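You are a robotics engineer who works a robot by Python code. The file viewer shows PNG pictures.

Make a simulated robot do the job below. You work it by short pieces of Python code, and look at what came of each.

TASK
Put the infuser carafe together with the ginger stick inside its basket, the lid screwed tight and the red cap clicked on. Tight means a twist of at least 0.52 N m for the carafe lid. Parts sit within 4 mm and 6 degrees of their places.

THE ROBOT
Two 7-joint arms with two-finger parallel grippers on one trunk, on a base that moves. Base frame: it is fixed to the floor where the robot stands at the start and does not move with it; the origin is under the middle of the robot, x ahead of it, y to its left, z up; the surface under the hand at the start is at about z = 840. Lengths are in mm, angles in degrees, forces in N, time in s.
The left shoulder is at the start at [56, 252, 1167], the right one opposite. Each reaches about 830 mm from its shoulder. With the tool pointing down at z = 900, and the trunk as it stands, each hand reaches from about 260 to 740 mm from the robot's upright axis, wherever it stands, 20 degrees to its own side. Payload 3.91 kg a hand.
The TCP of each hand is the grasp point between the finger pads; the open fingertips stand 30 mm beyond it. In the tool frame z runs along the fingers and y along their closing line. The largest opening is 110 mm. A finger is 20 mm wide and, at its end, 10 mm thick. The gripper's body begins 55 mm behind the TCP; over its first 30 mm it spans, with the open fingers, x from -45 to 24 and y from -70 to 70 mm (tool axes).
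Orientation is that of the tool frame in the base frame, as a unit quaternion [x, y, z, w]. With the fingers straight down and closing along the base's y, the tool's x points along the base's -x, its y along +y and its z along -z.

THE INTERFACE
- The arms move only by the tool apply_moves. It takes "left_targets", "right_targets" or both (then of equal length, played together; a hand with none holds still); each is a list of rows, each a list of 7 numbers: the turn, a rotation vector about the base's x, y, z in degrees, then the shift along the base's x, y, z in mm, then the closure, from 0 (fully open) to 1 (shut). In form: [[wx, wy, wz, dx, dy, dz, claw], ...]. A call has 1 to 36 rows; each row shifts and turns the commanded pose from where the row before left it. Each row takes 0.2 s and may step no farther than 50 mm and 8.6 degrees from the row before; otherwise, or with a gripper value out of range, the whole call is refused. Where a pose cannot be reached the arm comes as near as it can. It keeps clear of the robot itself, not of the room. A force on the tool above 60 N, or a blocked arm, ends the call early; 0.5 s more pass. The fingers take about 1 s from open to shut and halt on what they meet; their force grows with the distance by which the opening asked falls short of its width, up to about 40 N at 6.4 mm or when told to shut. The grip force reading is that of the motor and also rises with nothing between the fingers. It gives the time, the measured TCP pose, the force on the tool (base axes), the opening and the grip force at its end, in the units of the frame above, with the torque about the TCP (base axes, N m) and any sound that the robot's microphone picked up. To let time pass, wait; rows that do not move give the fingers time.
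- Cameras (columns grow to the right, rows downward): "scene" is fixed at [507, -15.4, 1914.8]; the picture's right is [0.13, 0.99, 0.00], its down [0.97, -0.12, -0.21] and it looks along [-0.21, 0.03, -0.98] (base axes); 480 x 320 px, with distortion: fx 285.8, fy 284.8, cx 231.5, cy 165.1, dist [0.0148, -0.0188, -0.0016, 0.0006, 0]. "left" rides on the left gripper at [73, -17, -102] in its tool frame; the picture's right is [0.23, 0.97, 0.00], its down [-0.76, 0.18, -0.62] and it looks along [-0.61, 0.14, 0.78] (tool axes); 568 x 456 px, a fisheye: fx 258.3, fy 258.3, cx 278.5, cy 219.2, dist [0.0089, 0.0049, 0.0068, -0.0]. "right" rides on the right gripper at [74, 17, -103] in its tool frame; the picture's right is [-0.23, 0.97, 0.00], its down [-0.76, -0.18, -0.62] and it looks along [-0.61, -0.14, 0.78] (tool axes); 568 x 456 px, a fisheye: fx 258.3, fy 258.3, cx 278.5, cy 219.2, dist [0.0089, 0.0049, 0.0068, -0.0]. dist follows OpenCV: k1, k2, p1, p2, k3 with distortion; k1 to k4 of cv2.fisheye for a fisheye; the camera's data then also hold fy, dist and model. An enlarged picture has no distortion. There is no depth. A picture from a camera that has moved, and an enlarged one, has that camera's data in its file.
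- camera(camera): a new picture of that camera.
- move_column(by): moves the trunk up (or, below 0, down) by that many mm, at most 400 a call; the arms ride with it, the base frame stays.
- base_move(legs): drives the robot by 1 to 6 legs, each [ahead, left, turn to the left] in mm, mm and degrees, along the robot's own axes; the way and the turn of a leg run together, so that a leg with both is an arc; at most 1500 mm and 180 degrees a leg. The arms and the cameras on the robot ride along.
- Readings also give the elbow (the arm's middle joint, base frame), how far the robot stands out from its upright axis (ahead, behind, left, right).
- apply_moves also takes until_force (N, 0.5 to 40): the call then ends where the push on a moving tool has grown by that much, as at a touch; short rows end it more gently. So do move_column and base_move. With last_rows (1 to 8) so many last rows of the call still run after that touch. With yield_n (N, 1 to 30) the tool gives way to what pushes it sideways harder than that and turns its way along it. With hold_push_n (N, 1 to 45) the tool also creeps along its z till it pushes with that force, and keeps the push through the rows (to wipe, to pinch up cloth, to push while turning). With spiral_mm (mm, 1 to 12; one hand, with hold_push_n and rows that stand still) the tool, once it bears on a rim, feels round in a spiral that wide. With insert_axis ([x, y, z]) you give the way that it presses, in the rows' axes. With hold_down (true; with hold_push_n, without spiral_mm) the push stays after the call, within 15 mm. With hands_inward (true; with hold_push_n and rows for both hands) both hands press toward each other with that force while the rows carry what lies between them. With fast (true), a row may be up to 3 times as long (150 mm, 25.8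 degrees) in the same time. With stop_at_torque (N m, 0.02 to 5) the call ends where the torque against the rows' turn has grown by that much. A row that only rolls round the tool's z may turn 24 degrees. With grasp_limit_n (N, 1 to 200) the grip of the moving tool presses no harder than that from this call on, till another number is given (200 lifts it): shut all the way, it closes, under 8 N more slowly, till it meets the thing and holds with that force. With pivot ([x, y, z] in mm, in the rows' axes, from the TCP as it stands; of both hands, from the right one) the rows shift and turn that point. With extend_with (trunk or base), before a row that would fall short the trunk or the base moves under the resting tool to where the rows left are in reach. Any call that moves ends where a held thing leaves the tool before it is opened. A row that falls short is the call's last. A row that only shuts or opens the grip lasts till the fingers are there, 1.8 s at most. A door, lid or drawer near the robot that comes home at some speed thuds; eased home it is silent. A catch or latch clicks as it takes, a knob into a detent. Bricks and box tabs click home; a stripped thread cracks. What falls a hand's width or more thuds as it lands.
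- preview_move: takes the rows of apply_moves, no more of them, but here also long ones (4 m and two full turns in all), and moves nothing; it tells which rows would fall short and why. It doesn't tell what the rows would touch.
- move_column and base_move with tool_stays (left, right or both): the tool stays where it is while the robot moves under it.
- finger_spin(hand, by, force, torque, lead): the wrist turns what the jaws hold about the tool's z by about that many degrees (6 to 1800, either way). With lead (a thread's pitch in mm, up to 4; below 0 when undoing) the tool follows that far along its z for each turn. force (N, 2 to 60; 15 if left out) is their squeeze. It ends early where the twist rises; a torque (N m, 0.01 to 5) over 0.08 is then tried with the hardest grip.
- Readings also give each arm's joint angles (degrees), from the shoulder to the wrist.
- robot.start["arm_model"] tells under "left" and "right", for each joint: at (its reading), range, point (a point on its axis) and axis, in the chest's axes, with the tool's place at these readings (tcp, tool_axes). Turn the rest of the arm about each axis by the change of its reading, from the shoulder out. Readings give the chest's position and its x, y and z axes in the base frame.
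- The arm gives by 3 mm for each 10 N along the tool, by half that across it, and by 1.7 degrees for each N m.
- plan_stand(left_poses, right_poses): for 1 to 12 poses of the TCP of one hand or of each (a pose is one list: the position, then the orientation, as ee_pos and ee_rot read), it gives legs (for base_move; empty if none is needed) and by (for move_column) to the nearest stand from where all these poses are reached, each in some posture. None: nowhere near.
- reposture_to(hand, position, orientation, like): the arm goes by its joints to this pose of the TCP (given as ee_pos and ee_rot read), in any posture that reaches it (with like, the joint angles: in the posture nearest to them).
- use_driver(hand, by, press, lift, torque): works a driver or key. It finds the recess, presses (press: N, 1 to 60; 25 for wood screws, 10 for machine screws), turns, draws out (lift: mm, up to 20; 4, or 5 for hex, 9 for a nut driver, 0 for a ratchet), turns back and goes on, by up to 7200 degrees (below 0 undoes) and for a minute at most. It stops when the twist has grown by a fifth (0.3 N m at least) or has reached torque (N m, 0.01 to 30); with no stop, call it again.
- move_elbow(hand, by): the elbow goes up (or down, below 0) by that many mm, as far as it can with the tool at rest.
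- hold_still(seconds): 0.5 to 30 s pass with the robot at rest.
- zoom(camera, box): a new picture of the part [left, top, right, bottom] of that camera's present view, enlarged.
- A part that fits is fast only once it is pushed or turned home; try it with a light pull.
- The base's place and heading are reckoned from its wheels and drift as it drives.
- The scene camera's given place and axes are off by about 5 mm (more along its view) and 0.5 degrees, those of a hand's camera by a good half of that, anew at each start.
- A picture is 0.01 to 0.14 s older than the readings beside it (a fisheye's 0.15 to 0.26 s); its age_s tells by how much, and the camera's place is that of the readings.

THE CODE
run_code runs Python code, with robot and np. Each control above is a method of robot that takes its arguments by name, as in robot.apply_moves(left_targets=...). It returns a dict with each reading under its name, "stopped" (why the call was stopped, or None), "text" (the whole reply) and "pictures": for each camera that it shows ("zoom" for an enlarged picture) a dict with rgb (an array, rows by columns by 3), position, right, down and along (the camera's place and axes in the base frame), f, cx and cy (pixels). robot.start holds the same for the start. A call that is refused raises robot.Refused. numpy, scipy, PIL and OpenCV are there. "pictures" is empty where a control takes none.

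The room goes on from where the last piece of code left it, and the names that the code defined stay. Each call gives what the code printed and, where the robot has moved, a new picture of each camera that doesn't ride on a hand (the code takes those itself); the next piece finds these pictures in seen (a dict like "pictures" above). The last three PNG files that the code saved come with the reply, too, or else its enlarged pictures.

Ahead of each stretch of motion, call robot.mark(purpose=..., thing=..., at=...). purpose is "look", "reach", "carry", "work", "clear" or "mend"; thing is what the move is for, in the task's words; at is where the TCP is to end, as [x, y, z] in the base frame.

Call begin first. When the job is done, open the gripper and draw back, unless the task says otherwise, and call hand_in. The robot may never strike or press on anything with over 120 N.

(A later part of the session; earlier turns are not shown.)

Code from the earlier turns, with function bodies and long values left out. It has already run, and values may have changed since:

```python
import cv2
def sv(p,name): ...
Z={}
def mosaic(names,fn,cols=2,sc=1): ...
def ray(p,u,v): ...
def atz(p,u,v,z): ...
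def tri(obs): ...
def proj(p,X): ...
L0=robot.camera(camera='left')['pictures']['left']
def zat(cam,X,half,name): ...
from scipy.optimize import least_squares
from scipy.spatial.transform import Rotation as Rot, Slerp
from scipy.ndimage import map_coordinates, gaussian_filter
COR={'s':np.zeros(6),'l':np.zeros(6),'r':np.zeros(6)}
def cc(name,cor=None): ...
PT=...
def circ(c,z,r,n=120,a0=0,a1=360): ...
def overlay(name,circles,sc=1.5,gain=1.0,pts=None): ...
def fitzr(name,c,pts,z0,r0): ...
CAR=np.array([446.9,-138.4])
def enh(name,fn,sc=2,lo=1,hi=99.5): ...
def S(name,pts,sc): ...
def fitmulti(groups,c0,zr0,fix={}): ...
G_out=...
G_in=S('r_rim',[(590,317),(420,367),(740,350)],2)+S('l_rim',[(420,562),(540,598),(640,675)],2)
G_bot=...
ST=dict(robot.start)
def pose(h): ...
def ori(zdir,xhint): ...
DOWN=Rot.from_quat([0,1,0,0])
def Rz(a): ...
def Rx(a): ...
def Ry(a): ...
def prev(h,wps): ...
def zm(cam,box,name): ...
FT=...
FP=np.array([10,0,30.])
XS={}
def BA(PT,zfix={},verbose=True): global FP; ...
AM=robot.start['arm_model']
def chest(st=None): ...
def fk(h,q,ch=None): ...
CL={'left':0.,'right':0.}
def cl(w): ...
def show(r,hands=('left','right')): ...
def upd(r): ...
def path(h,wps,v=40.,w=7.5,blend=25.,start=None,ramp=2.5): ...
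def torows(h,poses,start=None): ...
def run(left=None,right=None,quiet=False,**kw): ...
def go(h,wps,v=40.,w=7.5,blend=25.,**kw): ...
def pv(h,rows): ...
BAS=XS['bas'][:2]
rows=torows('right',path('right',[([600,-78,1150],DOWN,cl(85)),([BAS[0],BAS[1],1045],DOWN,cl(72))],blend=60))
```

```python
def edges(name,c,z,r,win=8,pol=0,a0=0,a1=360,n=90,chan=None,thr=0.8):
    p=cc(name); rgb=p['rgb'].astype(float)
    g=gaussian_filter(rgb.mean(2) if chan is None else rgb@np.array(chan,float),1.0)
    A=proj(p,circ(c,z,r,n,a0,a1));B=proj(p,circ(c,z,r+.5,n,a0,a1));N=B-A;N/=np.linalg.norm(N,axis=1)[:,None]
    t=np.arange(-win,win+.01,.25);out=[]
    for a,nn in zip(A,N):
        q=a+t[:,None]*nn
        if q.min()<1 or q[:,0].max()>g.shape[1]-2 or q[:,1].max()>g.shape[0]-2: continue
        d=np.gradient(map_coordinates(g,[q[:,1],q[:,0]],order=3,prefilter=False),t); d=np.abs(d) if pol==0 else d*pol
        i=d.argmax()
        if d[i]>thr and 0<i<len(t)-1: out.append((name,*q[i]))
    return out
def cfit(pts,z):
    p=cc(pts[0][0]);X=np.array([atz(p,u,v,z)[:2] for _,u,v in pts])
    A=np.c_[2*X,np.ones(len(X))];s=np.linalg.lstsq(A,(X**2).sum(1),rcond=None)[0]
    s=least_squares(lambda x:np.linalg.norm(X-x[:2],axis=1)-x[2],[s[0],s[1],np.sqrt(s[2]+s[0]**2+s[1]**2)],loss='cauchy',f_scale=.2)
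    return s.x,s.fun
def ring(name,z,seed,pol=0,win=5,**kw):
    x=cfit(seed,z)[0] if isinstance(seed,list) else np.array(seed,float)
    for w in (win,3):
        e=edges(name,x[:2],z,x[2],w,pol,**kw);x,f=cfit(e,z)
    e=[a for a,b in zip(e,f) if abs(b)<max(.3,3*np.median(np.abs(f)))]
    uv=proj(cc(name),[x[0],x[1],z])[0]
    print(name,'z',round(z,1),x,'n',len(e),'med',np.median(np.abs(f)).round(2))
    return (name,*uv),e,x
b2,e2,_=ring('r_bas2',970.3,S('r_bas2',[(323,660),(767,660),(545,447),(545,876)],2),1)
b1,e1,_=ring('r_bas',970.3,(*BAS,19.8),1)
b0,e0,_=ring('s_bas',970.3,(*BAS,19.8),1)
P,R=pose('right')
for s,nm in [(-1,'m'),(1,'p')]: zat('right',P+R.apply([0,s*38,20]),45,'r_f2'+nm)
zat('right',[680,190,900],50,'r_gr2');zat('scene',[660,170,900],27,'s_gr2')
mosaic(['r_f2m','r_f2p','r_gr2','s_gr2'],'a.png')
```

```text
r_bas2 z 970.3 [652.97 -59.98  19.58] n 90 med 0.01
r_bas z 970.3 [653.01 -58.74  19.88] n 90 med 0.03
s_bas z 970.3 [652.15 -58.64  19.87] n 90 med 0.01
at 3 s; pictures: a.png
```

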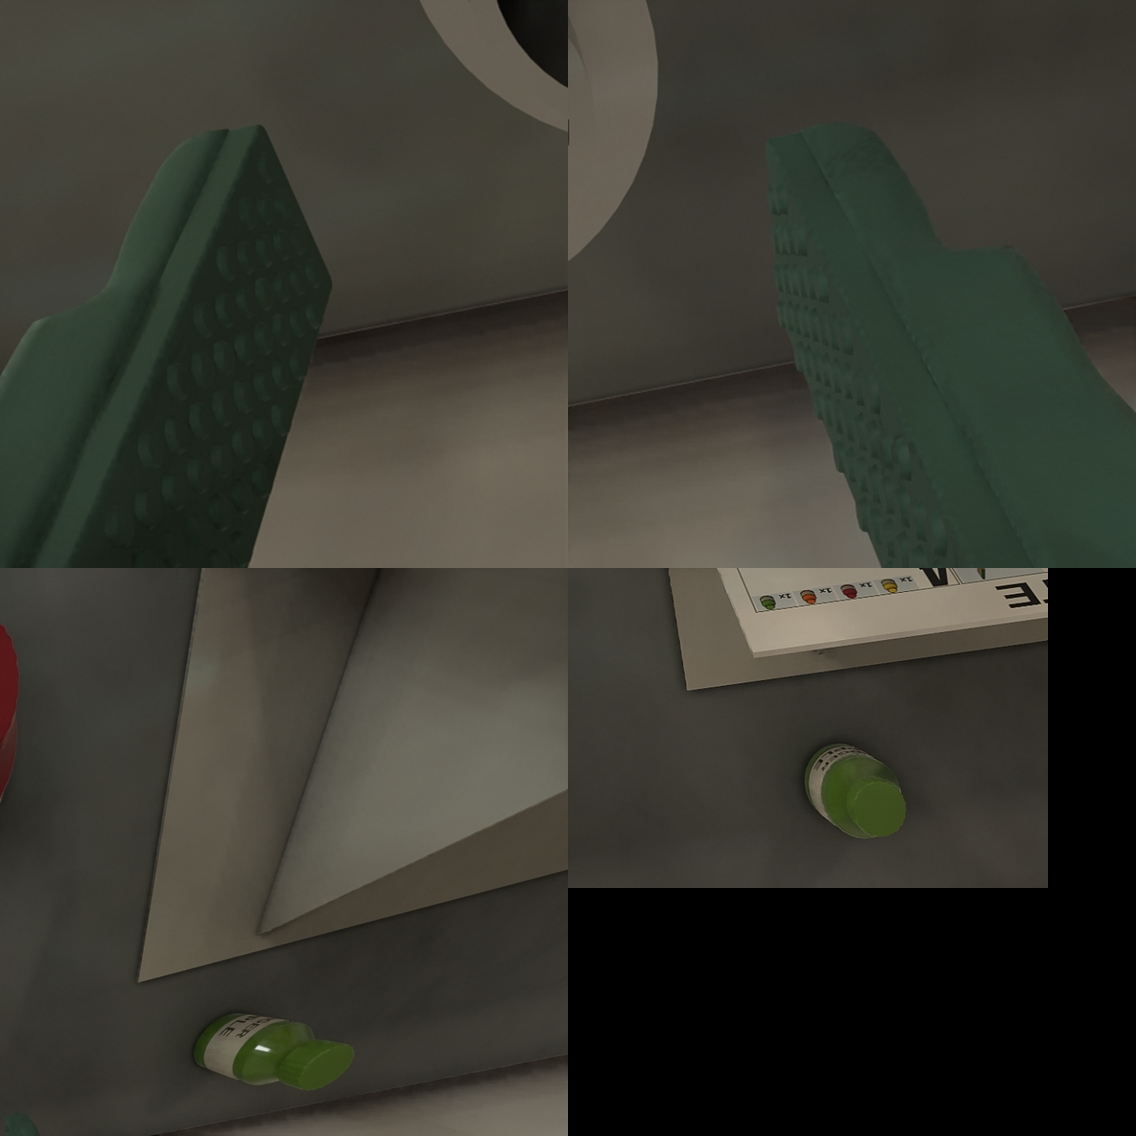

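```python
FT+=[('r_f2m',1,-1,263,125),('r_f2m',-1,-1,332,281),('r_f2p',1,1,198,141),('r_f2p',-1,1,211,320)]
PT['green']=[('r_gr2',326,497),('s_gr2',311,241.5),('r_cd2',114,266)]
PT['cbase']=[('r_gr2',139,413.5),('s_gr2',119,122)]
PT.pop('bas')
RG={'bas':([e0,e1,e2],[653,-59,967,20])}
_,el0,_=ring('s_lid',895,(*XS['spout'][:2],7.8),1);_,el1,_=ring('l_lid',895,(*XS['spout'][:2],7.8),1)
def pkey(n):
    return None if n[0]=='s' else (n[0],)+tuple(Z[n]['tool'][0].round(0))
def BA(zfix={'tab':(840,3)},verbose=False):
    global FP
    names=list(PT);rn=list(RG)
    used={n for k in PT for n,_,_ in PT[k]}|{e[0][0] for k in RG for e in RG[k][0]}
    keys=sorted({pkey(n) for n in used}-{None})
    X0=np.concatenate([tri([(cc(n),u,v) for n,u,v in PT[k]])[0] for k in names]+[RG[k][1] for k in rn]+[np.zeros(6*len(keys))])
    o1=21+3*len(names);o2=o1+4*len(rn)
    sub={k:[(e[0][0],np.array([a[1:] for a in e])[np.linspace(0,len(e)-1,12).astype(int)]) for e in RG[k][0]] for k in rn}
    def res(x):
        cor={'s':x[:6],'l':x[6:12],'r':x[12:18]}
        r=[x[:6]/[4,4,8,.4,.4,.4],x[6:12]/[2,2,3,.25,.25,.25],x[12:18]/[2,2,3,.25,.25,.25],(x[18:21]-[10,1,30])/[1,1.5,1.],(x[o2:].reshape(-1,6)/[.5,.5,.5,.08,.08,.08]).ravel()]
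        cs={}
        for n in used:
            q=cc(n,cor)
            if n[0]!='s':
                j=o2+6*keys.index(pkey(n));q['position']=q['position']+x[j:j+3];M=Rot.from_rotvec(np.radians(x[j+3:j+6])).as_matrix()
                for a in('right','down','along'):q[a]=M@q[a]
            cs[n]=q
        for i,k in enumerate(names):
            X=x[21+3*i:24+3*i]
            for n,u,v in PT[k]: r.append((proj(cs[n],X)[0]-[u,v])/1.2)
            if k in zfix: r.append([(X[2]-zfix[k][0])/zfix[k][1]])
        for i,k in enumerate(rn):
            cx,cy,z,rr=x[o1+4*i:o1+4*i+4]
            for n,uv in sub[k]:
                p=cs[n];D=np.outer((uv[:,0]-p['cx'])/p['f'],p['right'])+np.outer((uv[:,1]-p['cy'])/p['f'],p['down'])+p['along']
                t=(z-p['position'][2])/D[:,2];X=p['position']+D*t[:,None]
                r.append((np.hypot(X[:,0]-cx,X[:,1]-cy)-rr)/(t/p['f'])/0.7)
        for n,sx,sy,u,v in FT:
            P,R=Z[n]['tool']
            r.append((proj(cc(n,cor),P+R.apply([sx*x[18],sy*(Z[n]['w']/2+x[19]),x[20]]))[0]-[u,v])/2.5)
        return np.concatenate(r)
    s=least_squares(res,np.concatenate([COR['s'],COR['l'],COR['r'],FP,X0]),loss='soft_l1',max_nfev=25)
    sd=np.sqrt(np.diag(np.linalg.inv(s.jac.T@s.jac)))
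    x=s.x;COR.update({'s':x[:6],'l':x[6:12],'r':x[12:18]});FP=x[18:21]
    print(COR,FP,round(s.cost,1),'finger res',(np.abs(s.fun[-2*len(FT):]).max()*2.5).round(1))
    for i,k in enumerate(names):
        XS[k]=x[21+3*i:24+3*i]
        if verbose: print(k,XS[k],sd[21+3*i:24+3*i])
    for i,k in enumerate(rn):
        XS[k]=x[o1+4*i:o1+4*i+4];RG[k]=(RG[k][0],XS[k]);print('ring',k,XS[k],sd[o1+4*i:o1+4*i+4])
    if verbose:
        for i,k in enumerate(keys): print([str(a) for a in k],x[o2+6*i:o2+6*i+6])
BA(verbose=True)
zb=XS['bas'][2]; xb=cfit(e2,zb)[0];print(xb)
print('flange',fitzr('r_bas2',xb[:2],[(u,v) for _,u,v in S('',[(192,570),(896,570),(545,232),(300,820),(790,820)],2)],955,33))
print('collar foot',fitzr('r_bas2',xb[:2],[(u,v) for _,u,v in S('',[(545,353),(400,402),(690,400),(765,500)],2)],955,23))
print('collar top',fitzr('r_bas2',xb[:2],[(u,v) for _,u,v in S('',[(545,403),(283,660),(806,660),(545,925)],2)],967,23))
print('bottom',fitzr('r_bas2',xb[:2],[(u,v) for _,u,v in S('',[(545,138),(400,248),(690,248),(440,183),(650,183)],2)],840,21))
```

```text
s_lid z 895 [327.62 359.18   7.85] n 90 med 0.02
l_lid z 895 [327.74 359.32   7.85] n 90 med 0.01
{'s': array([ 4.89, -1.85, -3.14,  0.42,  0.35,  0.27]), 'l': array([ 3.77,  0.65,  4.73,  0.21,  0.3 , -0.02]), 'r': array([ 2.91,  2.61,  1.53, -0.13, -0.24, -0.18])} [ 9.93  1.29 30.05] 54.0 finger res 20.6
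holly [471.66 180.65 901.82] [1.42 1.01 2.69]
pc1 [490.31 226.21 934.38] [1.46 1.09 2.54]
pc2 [449.35 135.2  865.33] [1.37 0.98 2.78]
cardcorner [438.1  121.69 844.23] [1.34 0.97 2.83]
red [504.77  -3.8  933.41] [1.4  0.72 2.47]
yel [ 346.42 -188.27  934.89] [1.09 1.   2.63]
ora [374.4  114.63 934.38] [1.2  0.78 2.36]
fr [ 572.51  130.76 1078.52] [1.44 1.01 2.22]
cardtop [ 589.22  122.81 1104.01] [1.44 0.98 2.14]
tab [ 184.16 -315.3   839.67] [1.71 2.75 2.66]
spout [328.41 360.17 891.15] [1.43 1.98 3.15]
cap [ 438.96 -254.68  857.48] [1.25 1.28 3.36]
green [695.42 205.59 930.54] [1.75 1.17 2.56]
cbase [631.07 121.36 841.17] [1.59 1.37 4.05]
ring bas [653.84 -59.13 968.    19.88] [1.23 0.68 2.11 0.08]
['l', '278.0', '111.0', '1211.0'] [-0.07  0.12 -0.    0.01  0.02  0.01]
['r', '405.0', '-150.0', '1223.0'] [ 0.14 -0.18 -0.27 -0.01  0.01  0.04]
['r', '652.0', '-58.0', '1044.0'] [-0.05 -0.    0.26 -0.01 -0.01 -0.04]
[653.77 -59.03  19.82]
flange (array([952.57,  33.18]), np.float64(0.29))
collar foot (array([950.64,  22.78]), np.float64(0.13))
collar top (array([970.32,  23.53]), np.float64(0.46))
bottom (array([842. ,  21.2]), np.float64(0.42))
at 3 s; pictures: none, as the robot has not moved
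```

```python
def fres():
    for n,sx,sy,u,v in FT:
        P,R=Z[n]['tool'];o,d=ray(cc(n),u,v);o=R.inv().apply(o-P);d=R.inv().apply(d)
        print(n,sx,sy,Z[n]['w'],o+d*(30-o[2])/d[2])
fres()
```

```text
l_fm 1 -1 109.7 [ 10.07 -56.14  30.  ]
l_fm -1 -1 109.7 [ -9.95 -56.11  30.  ]
l_fp 1 1 109.7 [ 9.98 56.07 30.  ]
l_fp -1 1 109.7 [-9.99 56.2  30.  ]
r_fm 1 -1 110.0 [ 10.23 -55.76  30.  ]
r_fm -1 -1 110.0 [ -9.58 -55.75  30.  ]
r_fp 1 1 110.0 [10.09 58.38 30.  ]
r_fp -1 1 110.0 [-9.85 58.49 30.  ]
r_f2m 1 -1 71.9 [  9.23 -37.73  30.  ]
r_f2m -1 -1 71.9 [ -9.79 -37.79  30.  ]
r_f2p 1 1 71.9 [ 9.09 36.26 30.  ]
r_f2p -1 1 71.9 [-10.9   36.01  30.  ]
at 3 s; pictures: none, as the robot has not moved
```

```python
def rewarp(src,dst):
    p=Z[dst];H,W=p['rgb'].shape[:2];u,v=np.meshgrid(np.arange(W),np.arange(H))
    D=((u-p['cx'])/p['f'])[...,None]*p['right']+((v-p['cy'])/p['f'])[...,None]*p['down']+p['along']
    uv=proj(Z[src],(p['position']+D*100).reshape(-1,3)).reshape(H,W,2).astype(np.float32)
    return cv2.remap(Z[src]['rgb'],uv[...,0],uv[...,1],cv2.INTER_CUBIC)
for s,d in [('R0','r_fm'),('R0','r_fp'),('r_full','r_f2m'),('r_full','r_f2p'),('r_full','r_bas2'),('L0','l_fm'),('L0','l_fp')]:
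    a=rewarp(s,d).mean(2).astype(np.float32);b=gaussian_filter(Z[d]['rgb'].mean(2),2.5).astype(np.float32)
    Wm=np.eye(2,3,dtype=np.float32);_,Wm=cv2.findTransformECC(a,b,Wm,cv2.MOTION_TRANSLATION);print(d,Wm[:,2],Z[d]['f'],Z[d]['cx'],Z[d]['cy'])
for n in ['r_fm','r_f2m','l_fm']:
    P,R=Z[n]['tool'];print(R.inv().apply(Z[n]['position']-P),np.round(R.inv().apply(Z[n]['along']),4).tolist(),np.round(R.inv().apply(Z[n]['right']),4).tolist())
```

```text
r_fm [3.86 2.06] 1394.7 821.7 303.4
r_fp [3.15 1.74] 1300.5 -284.2 519.9
r_f2m [3.27 4.73] 1490.1 657.3 398.5
r_f2p [3.27 4.4 ] 1413.5 -145.5 554.3
r_bas2 [2.35 3.24] 1027.4 276.7 636.5
l_fm [2.91 2.28] 1318.3 834.3 521.4
l_fp [2.73 3.46] 1376.4 -272.3 303.4
[  74.59   17.6  -103.05] [-0.6065, -0.1431, 0.782] [-0.2289, 0.9735, 0.0007]
[  72.7    14.8  -101.14] [-0.6064, -0.1419, 0.7824] [-0.2283, 0.9735, -0.0004]
[  73.7   -20.2  -102.11] [-0.6067, 0.1437, 0.7818] [0.2293, 0.9734, -0.0009]
at 3 s; pictures: none, as the robot has not moved
```

```python
print(ST['text'])
for c in ['left','left','right','right','scene']:
    p=robot.camera(camera=c)['pictures'][c];print(c,p['position'],p['along'].tolist(),p['right'].tolist(),p['age_s'])
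print(L0['position'],L0['along'].tolist(),L0['right'].tolist())
for h in ['left','right']: print(fk(h,ST[h+'_joint angles'],chest(robot.start))[0],fk(h,robot.start[h+'_joint angles'],chest(robot.start))[0])
print({n:Z[n]['position'].tolist() for n in Z if n[0] in 'lr'})
```

```text
time_s: 2.7
left_ee_pos: [277.5, 111.5, 1211.3]
left_ee_rot: [0.0, 1.0, -0.001, 0.001]
left_force: [-0.2, 0.7, 0.4]
left_torque: [0.0, -0.02, 0.01]
left_grip_width: 109.7
left_finger_force: 0.0
left_joint angles: [144.9, 33.1, -73.5, 124.5, 131.2, -100.2, 99.2]
left_elbow: [302.7, 410.6, 1324.7]
right_ee_pos: [652.1, -57.9, 1043.6]
right_ee_rot: [0.0, 1.0, 0.002, 0.0]
right_force: [-0.2, -0.8, 1.0]
right_torque: [0.01, 0.02, -0.02]
right_grip_width: 71.9
right_finger_force: 0.1
right_joint angles: [122.0, -1.9, -96.7, 33.4, -79.4, 93.0, -144.9]
right_elbow: [382.4, -212.2, 1212.5]
right joints allow a turn about the tool's z of: [320.0, -20.0]
trunk travel left (down, up): [-428.0, 87.0]
robot x, y, heading: [-2.5, -0.2, -0.2]
stands out: [704.0, 280.0, 479.0, 309.0]
chest position: [36.2, -1.2, 1174.9]
chest axes: [[0.916, -0.0001, -0.4012], [0.0, 1.0, -0.0001], [0.4012, 0.0001, 0.916]]
left [ 203.5   91.5 1313.3] [0.6085, 0.142, -0.7807] [-0.2292, 0.9734, -0.0015] 0.193
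left [ 203.5   91.5 1313.3] [0.6085, 0.142, -0.7807] [-0.2292, 0.9734, -0.0015] 0.193
right [ 579.4  -43.5 1144.8] [0.6064, -0.1388, -0.783] [0.2283, 0.9735, 0.0043] 0.163
right [ 579.4  -43.5 1144.8] [0.6064, -0.1388, -0.783] [0.2283, 0.9735, 0.0043] 0.163
scene [ 507.   -15.4 1914.8] [-0.2115, 0.0268, -0.977] [0.1259, 0.992, 0.0] 0.084
[ 203.6   91.4 1313.2] [0.6083, 0.1421, -0.7809] [-0.2293, 0.9734, -0.0015]
[ 279.11  110.36 1209.26] [ 279.1   110.58 1209.98]
[ 653.29  -58.89 1041.49] [ 406.38 -150.22 1221.69]
{'r_car': [330.6, -132.2, 1325.5], 'r_bas': [330.6, -132.2, 1325.5], 'r_cap': [330.6, -132.2, 1325.5], 'r_gin': [330.6, -132.2, 1325.5], 'l_lid': [203.6, 91.4, 1313.2], 'l_gin': [203.6, 91.4, 1313.2], 'l_car': [203.6, 91.4, 1313.2], 'r_lid': [330.6, -132.2, 1325.5], 'l_red': [203.6, 91.4, 1313.2], 'r_red': [330.6, -132.2, 1325.5], 'r_yel': [330.6, -132.2, 1325.5], 'l_cd': [203.6, 91.4, 1313.2], 'r_cd': [330.6, -132.2, 1325.5], 'r_cd2': [330.6, -132.2, 1325.5], 'l_gb': [203.6, 91.4, 1313.2], 'r_gb': [330.6, -132.2, 1325.5], 'l_rim': [203.6, 91.4, 1313.2], 'r_rim': [330.6, -132.2, 1325.5], 'l_fm': [203.6, 91.4, 1313.2], 'l_fp': [203.6, 91.4, 1313.2], 'r_fm': [330.6, -132.2, 1325.5], 'r_fp': [330.6, -132.2, 1325.5], 'r_bas2': [579.4, -43.5, 1144.8], 'r_full': [579.4, -43.5, 1144.8], 'r_f2m': [579.4, -43.5, 1144.8], 'r_f2p': [579.4, -43.5, 1144.8], 'r_gr2': [579.4, -43.5, 1144.8]}
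at 3 s; pictures: none, as the robot has not moved
```

```python
OFF={'l':np.array([73,-17,-102.]),'r':np.array([74,17,-103.])};ALPHA=0.
def cc(name,cor=None):
    p=Z[name];k=name[0].lower(); c=(cor or COR)[k]
    M=np.stack([p['right'],p['down'],p['along']],1);pos=np.array(p['position'])
    if k!='s':
        if 'pos2' not in p: p['pos2']=p['tool'][0]+p['tool'][1].apply(OFF[k])
        pos=p['pos2']+ALPHA*(pos-p['pos2'])
    q=dict(p); q['position']=pos+M@c[:3]
    M2=M@Rot.from_rotvec(np.radians(c[3:])).as_matrix()
    q['right'],q['down'],q['along']=M2[:,0],M2[:,1],M2[:,2]
    return q
RG['lid']=([el0,el1],[328,360,892,7.85])
BA(verbose=True);fres()
zb=XS['bas'][2]; xb=cfit(e2,zb)[0];print(xb)
print('flange',fitzr('r_bas2',xb[:2],[(u,v) for _,u,v in S('',[(192,570),(896,570),(545,232),(300,820),(790,820)],2)],955,33))
print(fitmulti([G_out,G_in,G_bot],CAR,[(1033,33),(1033,30),(843,45)]))
```

```text
{'s': array([ 4.11, -1.57, -3.27,  0.43,  0.42,  0.24]), 'l': array([ 0.44, -0.17,  3.98,  0.22,  0.43, -0.  ]), 'r': array([ 0.94,  2.45,  3.21, -0.12,  0.11, -0.18])} [ 9.87  1.1  29.58] 24.3 finger res 5.9
holly [471.85 181.48 901.26] [1.27 1.09 2.51]
pc1 [490.34 227.   934.18] [1.29 1.16 2.31]
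pc2 [449.65 136.05 864.51] [1.24 1.05 2.61]
cardcorner [438.41 122.56 843.31] [1.2  1.05 2.66]
red [505.8   -3.25 931.74] [1.22 0.79 2.29]
yel [ 347.64 -188.98  932.08] [0.96 0.93 2.59]
ora [374.76 115.23 933.27] [1.01 0.82 2.18]
fr [ 572.79  130.89 1078.48] [1.29 1.06 2.  ]
cardtop [ 589.49  122.84 1104.  ] [1.36 1.12 1.96]
tab [ 184.44 -318.22  834.28] [1.72 2.99 4.59]
spout [328.02 360.5  892.02] [1.21 1.91 2.91]
cap [ 440.25 -254.52  855.55] [1.2  1.29 3.26]
green [694.3  205.59 932.73] [1.74 1.38 2.37]
cbase [630.33 120.46 848.03] [1.63 1.94 5.75]
ring bas [654.02 -58.69 968.02  19.9 ] [1.28 0.77 1.93 0.09]
ring lid [328.09 360.12 892.54   7.86] [1.2  1.8  2.87 0.08]
['l', '278.0', '111.0', '1211.0'] [-0.04  0.11 -0.25  0.02  0.03  0.01]
['r', '405.0', '-150.0', '1223.0'] [-0.19  0.18  0.01  0.01  0.02  0.03]
['r', '652.0', '-58.0', '1044.0'] [ 0.51 -0.59  0.2  -0.02 -0.04 -0.07]
l_fm 1 -1 109.7 [  9.79 -56.09  30.  ]
l_fm -1 -1 109.7 [-10.2  -56.03  30.  ]
l_fp 1 1 109.7 [ 9.73 56.11 30.  ]
l_fp -1 1 109.7 [-10.24  56.26  30.  ]
r_fm 1 -1 110.0 [  9.59 -56.67  30.  ]
r_fm -1 -1 110.0 [ -9.97 -56.61  30.  ]
r_fp 1 1 110.0 [ 9.64 56.12 30.  ]
r_fp -1 1 110.0 [-10.13  56.31  30.  ]
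r_f2m 1 -1 71.9 [  9.65 -36.94  30.  ]
r_f2m -1 -1 71.9 [ -9.42 -36.93  30.  ]
r_f2p 1 1 71.9 [ 9.63 37.24 30.  ]
r_f2p -1 1 71.9 [-10.46  37.07  30.  ]
[653.3  -57.92  19.86]
flange (array([952.54,  33.26]), np.float64(0.23))
(array([ 451.12, -136.61, 1029.42,   34.01, 1029.05,   29.7 ,  843.23,
         45.83]), np.float64(1.5), np.float64(0.7))
at 3 s; pictures: none, as the robot has not moved
```

```python
robot.mark(purpose='reach',thing='basket',at=[653.6,-58.2,985])
rows=torows('right',path('right',[([653.6,-58.2,985.0],DOWN,cl(60))],v=20))+[[0,0,0,0,0,0,cl(60)],[0,0,0,0,0,0,1.]]
print(pv('right',rows))
r=run(right=rows,grasp_limit_n=22)
zat('right',[653,-58,965],80,'r_bas3');enh('r_bas3','a.png')
```

```text
every row is in reach
t 5.2 stopped: None
right pos [653.8, -59.8, 986.5] rot [0.001, 1.0, -0.001, -0.001] F [-0.4, 1.0, 0.4] T [-0.01, -0.02, -0.02] w 45.3 gf 19.2 
   q [117.0, -1.4, -98.1, 34.8, -81.5, 88.1, -144.1] elb [388.0, -212.6, 1183.7]
   left_mean force : [0.28, -0.23, -0.11]
   right_mean force : [0.24, -0.09, 0.23]
   right joints allow a turn about the tool's z of : [320.0, -20.0]
at 5 s; pictures: scene, a.png
```

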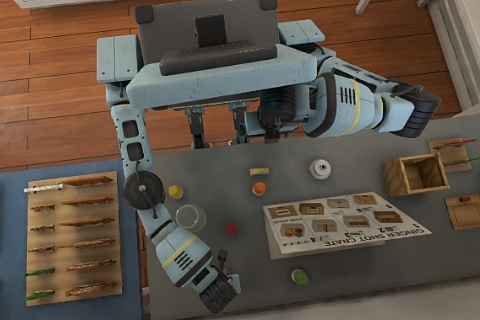

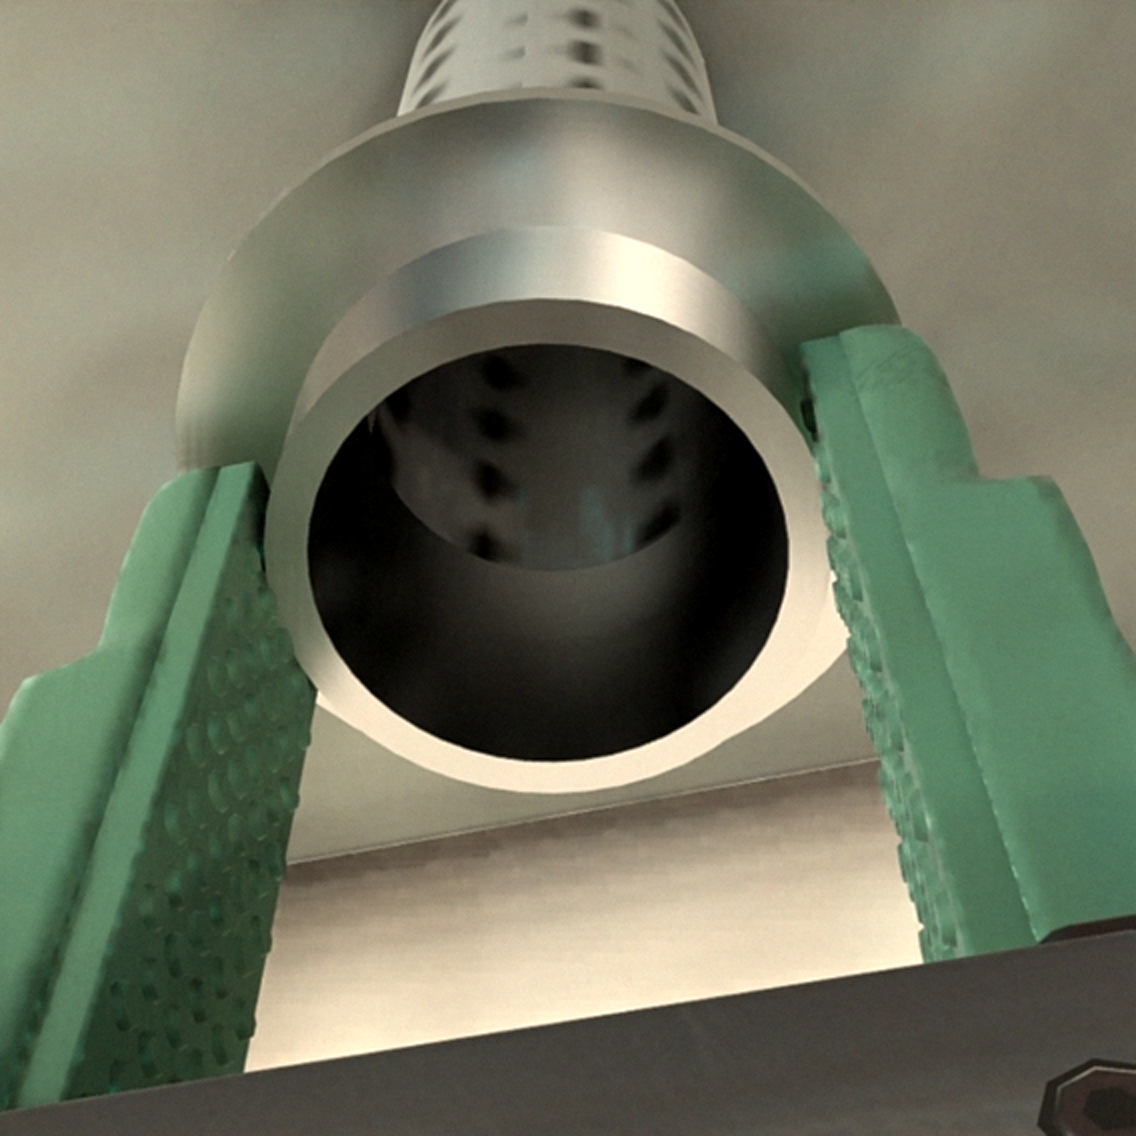

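```python
def meas(h): return np.array(ST[h+'_ee_pos'],float),Rot.from_quat(ST[h+'_ee_rot'])
CMD={'left':(np.array([277.5,111.4,1211.2]),DOWN),'right':(np.array([654.0,-58.9,986.1]),DOWN)}
def pose(h): return CMD[h][0].copy(),CMD[h][1]
LOG=[]
def run(left=None,right=None,quiet=False,**kw):
    d={h:r for h,r in (('left',left),('right',right)) if r}
    n=max(len(r) for r in d.values())
    for h in d: d[h]=d[h]+[[0,0,0,0,0,0,d[h][-1][6]]]*(n-len(d[h]))
    for i in range(0,n,36):
        r=upd(robot.apply_moves(**{h+'_targets':d[h][i:i+36] for h in d},**kw))
        for h in d:
            CL[h]=d[h][i:i+36][-1][6];P,R=CMD[h]
            for row in d[h][i:i+36]: P=P+row[3:6];R=Rot.from_rotvec(np.radians(row[:3]))*R
            CMD[h]=(P,R)
            if r['stopped'] or 'hold_push_n' in kw or 'yield_n' in kw: CMD[h]=meas(h)
        if r['stopped']: break
    if not quiet:
        show(r,tuple(d))
        for h in d: print(h,'cmd',CMD[h][0],'meas-cmd',meas(h)[0]-CMD[h][0],np.degrees((meas(h)[1]*CMD[h][1].inv()).as_rotvec()))
    return r
from scipy.optimize import brentq
def byradius(e,r,z0):
    z=brentq(lambda z:cfit(e,z)[0][2]-r,z0-40,z0+40); return np.r_[cfit(e,z)[0][:2],z]
_,e3,_=ring('r_bas3',968,S('r_bas3',[(308,550),(790,550),(545,343),(545,762)],2),1)
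X=byradius(e3,19.9,968);P,R=Z['r_bas3']['tool'];print(X,X-P, 'cam given - pos2',Z['r_bas3']['position']-Z['r_bas3']['pos2'])
CAR=np.array([451.1,-136.6])
ps=path('right',[([650,-60,1120],None,None),([560,-95,1200],None,None),([CAR[0]+2,CAR[1],1200],None,None)],v=35,blend=50)
for p,_,_ in ps: print(p, 'bottom',(p[2]-145).round(),'dist',np.linalg.norm(p[:2]-CAR).round())
rows=torows('right',ps);print(pv('right',rows))
```

```text
r_bas3 z 968 [653.71 -59.77  19.99] n 90 med 0.02
[653.39 -59.69 968.55] [ -0.41   0.11 -17.95] cam given - pos2 [-0.34  0.95 -1.81]
[653.81 -58.95 992.55] bottom 848.0 dist 217.0
[ 653.23  -59.11 1011.89] bottom 867.0 dist 216.0
[ 652.27  -59.38 1044.12] bottom 899.0 dist 215.0
[ 650.91  -59.8  1076.14] bottom 931.0 dist 214.0
[ 644.44  -62.23 1105.48] bottom 960.0 dist 207.0
[ 631.46  -67.23 1131.39] bottom 986.0 dist 193.0
[ 611.91  -74.81 1153.86] bottom 1009.0 dist 172.0
[ 588.57  -83.89 1173.86] bottom 1029.0 dist 147.0
[ 563.46  -93.66 1188.58] bottom 1044.0 dist 120.0
[ 536.34 -104.21 1197.29] bottom 1052.0 dist 91.0
[ 507.19 -115.55 1200.  ] bottom 1055.0 dist 60.0
[ 477.14 -127.24 1200.  ] bottom 1055.0 dist 28.0
[ 459.11 -134.26 1200.  ] bottom 1055.0 dist 8.0
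[ 453.1 -136.6 1200. ] bottom 1055.0 dist 2.0
every row is in reach
at 5 s; pictures: scene
```

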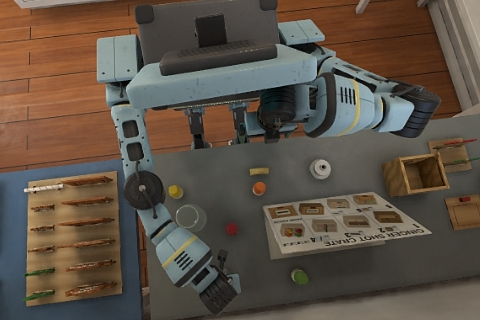

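```python
robot.mark(purpose='carry',thing='basket',at=[451.4,-136.7,1065])
r=go('right',[([650,-60,1120],None,None),([560,-95,1197],None,None),([451.4,-136.7,1192],None,None)],v=35,blend=50)
zat('right',[451,-136.6,1020],52,'r_rim2');enh('r_rim2','a.png',2,1,90)
P,R=pose('right');zat('right',P+[0,0,-21],80,'r_bas4')
_,e4,_=ring('r_bas4',P[2]-18,(P[0],P[1],19.9),1,win=12);print(byradius(e4,19.9,P[2]-18)-P)
zat('left',[451,-136.6,1040],50,'l_rim2');enh('l_rim2','b.png',1.5)
```

```text
t 8.4 stopped: None
right pos [450.3, -135.8, 1192.4] rot [0.0, 1.0, -0.001, -0.001] F [0.2, 1.0, -0.6] T [0.03, -0.01, 0.02] w 45.2 gf 18.5 
   q [141.1, 32.3, -88.4, 98.3, -64.4, 102.3, -110.8] elb [318.5, -407.1, 1305.0]
   right joints allow a turn about the tool's z of : [300.0, -60.0]
right cmd [ 451.4 -136.7 1192. ] meas-cmd [-1.1  0.9  0.4] [-0.11  0.11  0.  ]
r_bas4 z 1174.0 [ 451.48 -136.7    19.96] n 90 med 0.03
[ -0.12   0.05 -17.66]
at 8 s; pictures: scene, a.png, b.png
```

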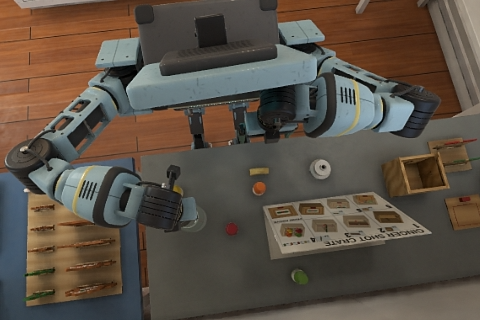

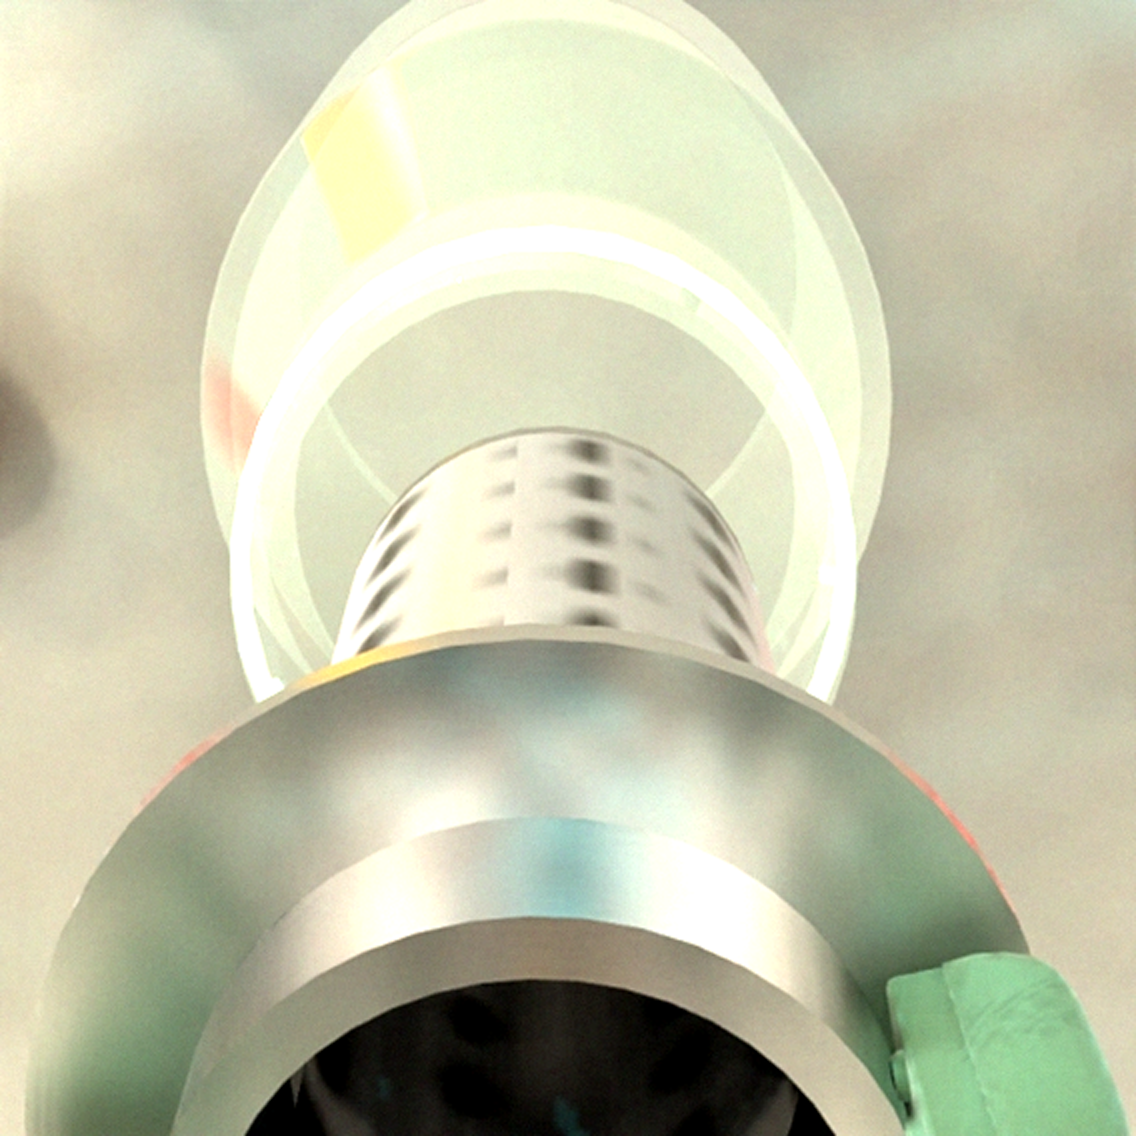

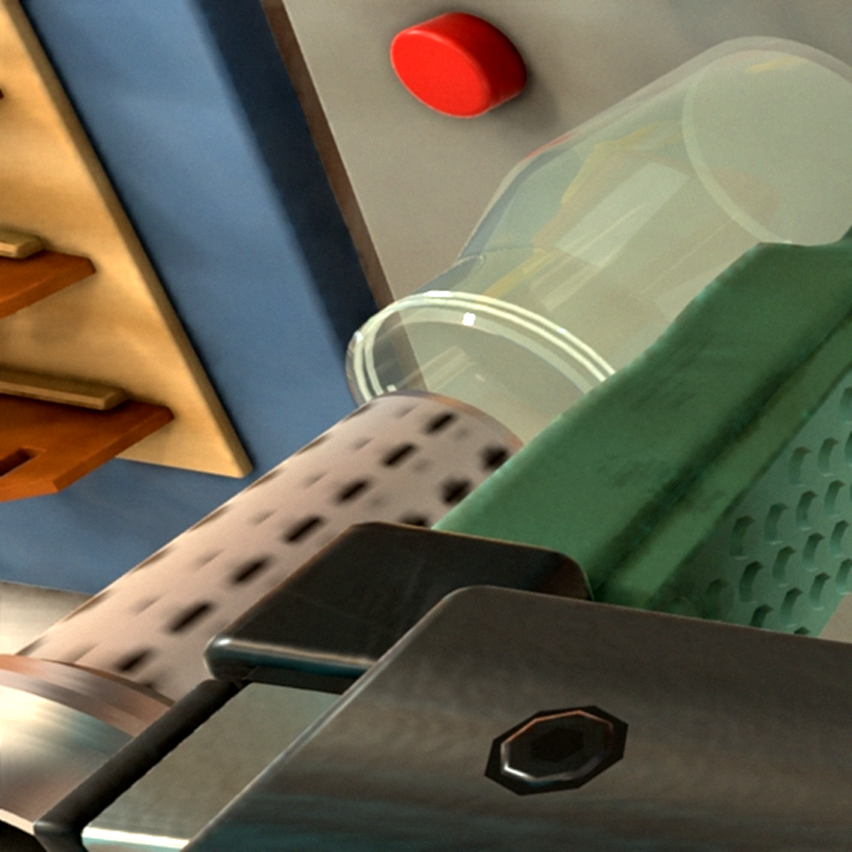

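```python
ei2=edges('r_rim2',CAR,1029,29.7,6,-1,120,240,40,thr=.3);ei1=edges('r_rim',CAR,1029,29.7,6,-1,120,240,40,thr=.3)
eo1=edges('r_rim',CAR,1029.4,34,4,-1,-50,70,40,thr=.3)
for e in (ei1,ei2,eo1): x,f=cfit(e,1029);print(len(e),x,f.std())
print(fitmulti([G_out+eo1[::4],G_in+ei1[::4]+ei2[::4],G_bot],CAR,[(1033,33),(1033,30),(843,45)]))
P,R=pose('right')
bb=S('r_rim2',[(555,427),(440,461),(670,459),(380,523),(735,535)],2);print('basket bottom',cfit(bb,P[2]-144.5)[0])
zat('left',[451,-136.6,1150],45,'l_plug')
zat('right',[440,-254.5,850],47,'r_cap2')
mosaic([overlay('r_rim2',[(CAR,1029,29.7),(CAR,1029,33.7),(P,P[2]-144.5,21.2)],1.3,1.3),overlay('l_plug',[(P,P[2]-33.3,33.2)],1.3,1.5)],'a.png')
```

```text
5 [ 449.02 -135.87   28.3 ] 0.2132447159931984
2 [ 200.68 -114.75  231.17] 7.105427357601002e-14
40 [ 451.76 -137.15   34.07] 0.024593492469552773
(array([ 451.25, -136.73, 1029.12,   34.27, 1028.69,   29.57,  842.94,
         45.85]), np.float64(1.56), np.float64(0.64))
basket bottom [ 451.65 -135.94   21.54]
at 8 s; pictures: a.png
```

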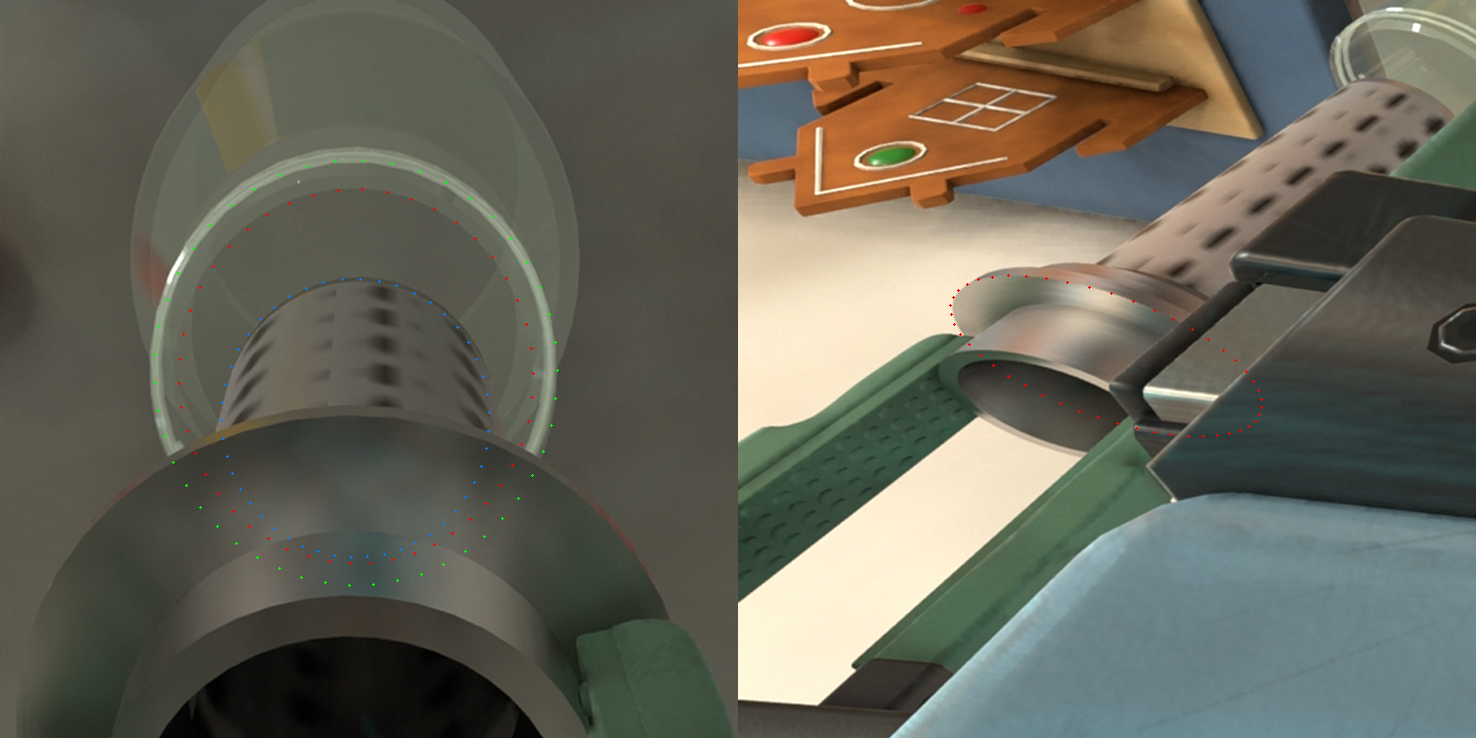

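```python
r=go('right',[([451.4,-137.0,1081],None,None)],v=25)
r=run(right=[[0,0,0,0,0,-2.5,1.]]*8,until_force=4)
zat('left',[451,-136.6,1040],45,'l_rim3');enh('l_rim3','b.png',1.5)
P,R=pose('right');zat('right',P+[0,0,-30],85,'r_bas5');enh('r_bas5','a.png',1.5)
```

```text
t 10.1 stopped: None
right pos [451.2, -137.6, 1082.2] rot [0.001, 1.0, -0.001, -0.001] F [-0.5, -0.1, -1.1] T [0.01, 0.01, 0.01] w 45.2 gf 19.2 
   q [132.1, 35.4, -93.9, 108.2, -73.9, 91.9, -107.4] elb [331.7, -422.6, 1253.4]
   right joints allow a turn about the tool's z of : [300.0, -60.0]
right cmd [ 451.4 -137.  1081. ] meas-cmd [-0.2 -0.6  1.2] [-0.11  0.11 -0.11]
t 12.2 stopped: stopped in row 8 (right hand): the force on the tool changed by as much as was asked; the commanded pose now lies on the row's line, as far along as the tool got
right pos [450.1, -137.2, 1066.7] rot [0.0, 1.0, -0.002, -0.001] F [1.1, 0.6, -0.2] T [-0.02, -0.02, 0.03] w 45.2 gf 18.6 
   q [130.5, 35.7, -94.5, 109.0, -75.6, 90.7, -107.1] elb [334.4, -423.1, 1245.6]
   right joints allow a turn about the tool's z of : [300.0, -60.0]
   stopped in row 8 (right hand) : the force on the tool changed by as much as was asked; the commanded pose now lies on the row's line, as far along as the tool got
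right cmd [ 450.1 -137.2 1066.7] meas-cmd [0. 0. 0.] [0. 0. 0.]
at 12 s; pictures: scene, b.png, a.png
```

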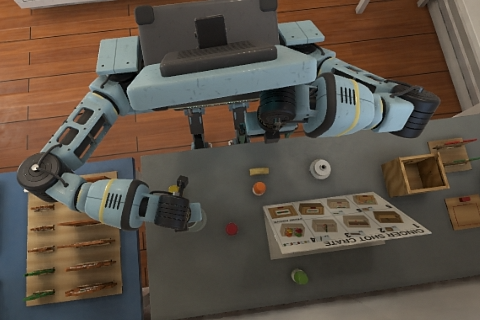

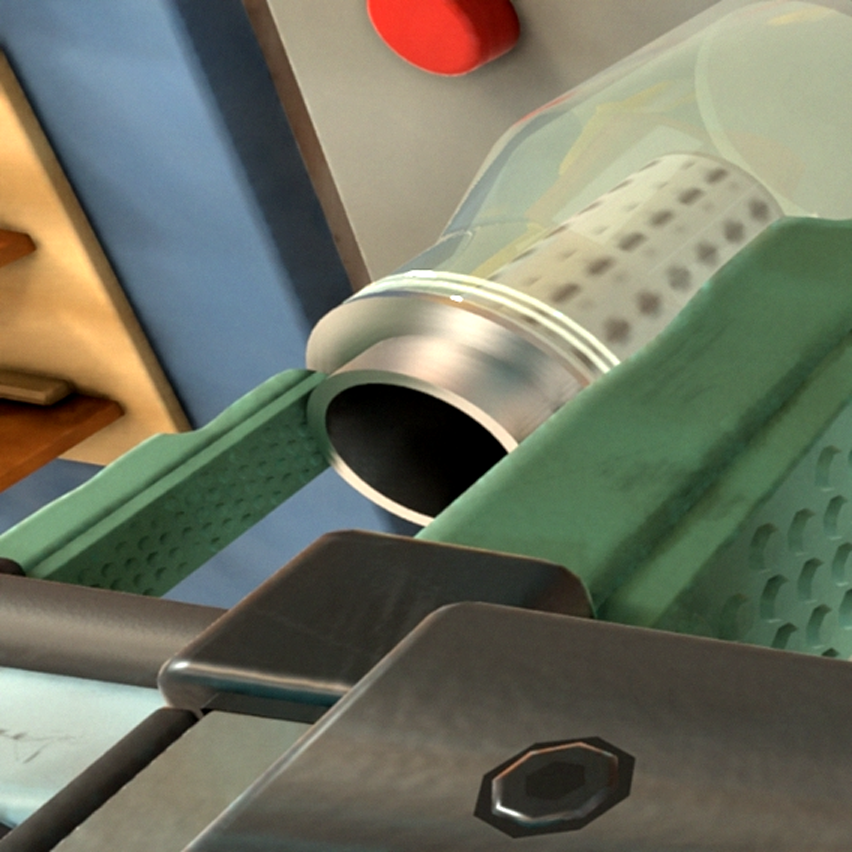

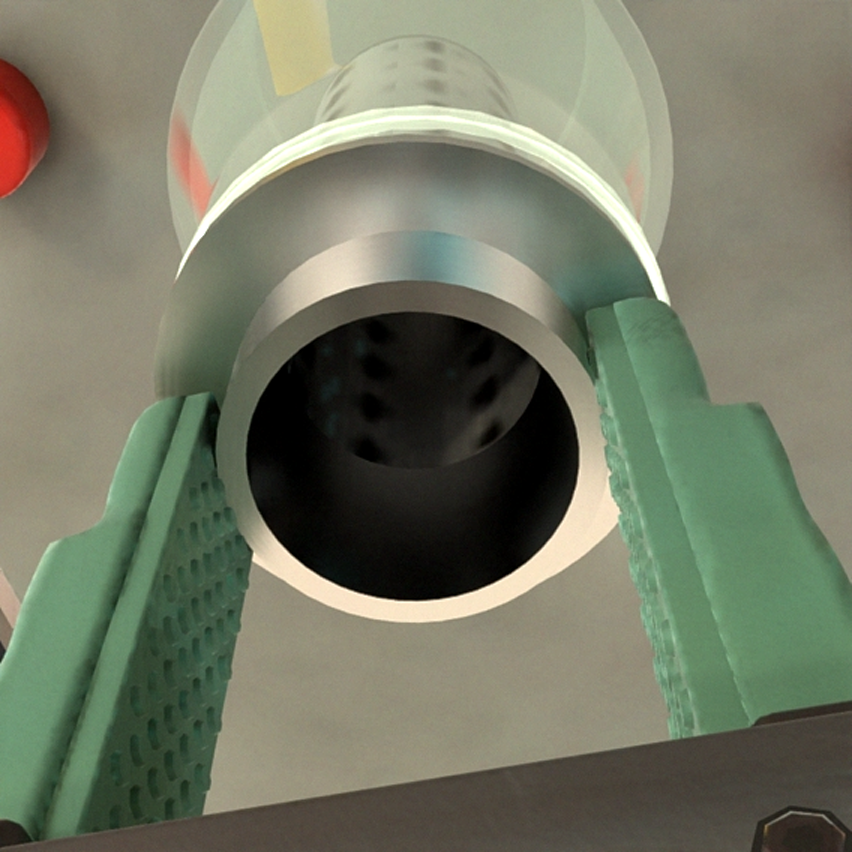

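```python
CMD['right']=(np.array([451.4,-137.0,1066.0]),DOWN)
P0=np.array([405.4,-149.8,1222.6])
for z in (1300,1330,1355):
    print(z,[(atz(cc('s_rim'),u/3,v/3,z)-P0).round() for u,v in [(72,445),(330,420),(130,462),(388,430),(672,200),(815,130)]])
zm('scene',[80,135,215,235],'s_rh');enh('s_rh','a.png',2.5)
Z['l_full']=robot.camera(camera='left')['pictures']['left'];enh('l_full','b.png',2)
def hold_pose(yaw,pitch,zc,back):
    d=Rz(yaw).apply([0,np.cos(np.radians(pitch)),-np.sin(np.radians(pitch))])
    return np.array([451.3,-136.9,zc])-d*back,ori(d,[0,0,1])
for yaw in (-10,0,10,20):
  for pitch in (10,20):
    a=hold_pose(yaw,pitch,930,95);b=hold_pose(yaw,pitch,930,12)
    print(yaw,pitch,prev('right',[([451,-137,1100],DOWN),([460,-240,1060],Slerp([0,1],Rot.concatenate([DOWN,a[1]]))(.6)),a,b]))
```

```text
1300 [array([ 42., -19.,  77.]), array([43., 12., 77.]), array([ 44., -12.,  77.]), array([45., 19., 77.]), array([22., 56., 77.]), array([15., 74., 77.])]
1330 [array([ 44., -11., 107.]), array([ 45.,  18., 107.]), array([ 47.,  -5., 107.]), array([ 48.,  25., 107.]), array([ 25.,  60., 107.]), array([ 20.,  77., 107.])]
1355 [array([ 47.,  -5., 132.]), array([ 48.,  23., 132.]), array([ 50.,   1., 132.]), array([ 50.,  30., 132.]), array([ 29.,  63., 132.]), array([ 23.,  80., 132.])]
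-10 10 every row is in reach
-10 20 every row is in reach
0 10 every row is in reach
0 20 every row is in reach
10 10 every row is in reach
10 20 every row is in reach
20 10 every row is in reach
20 20 every row is in reach
at 12 s; pictures: scene, a.png, b.png
```

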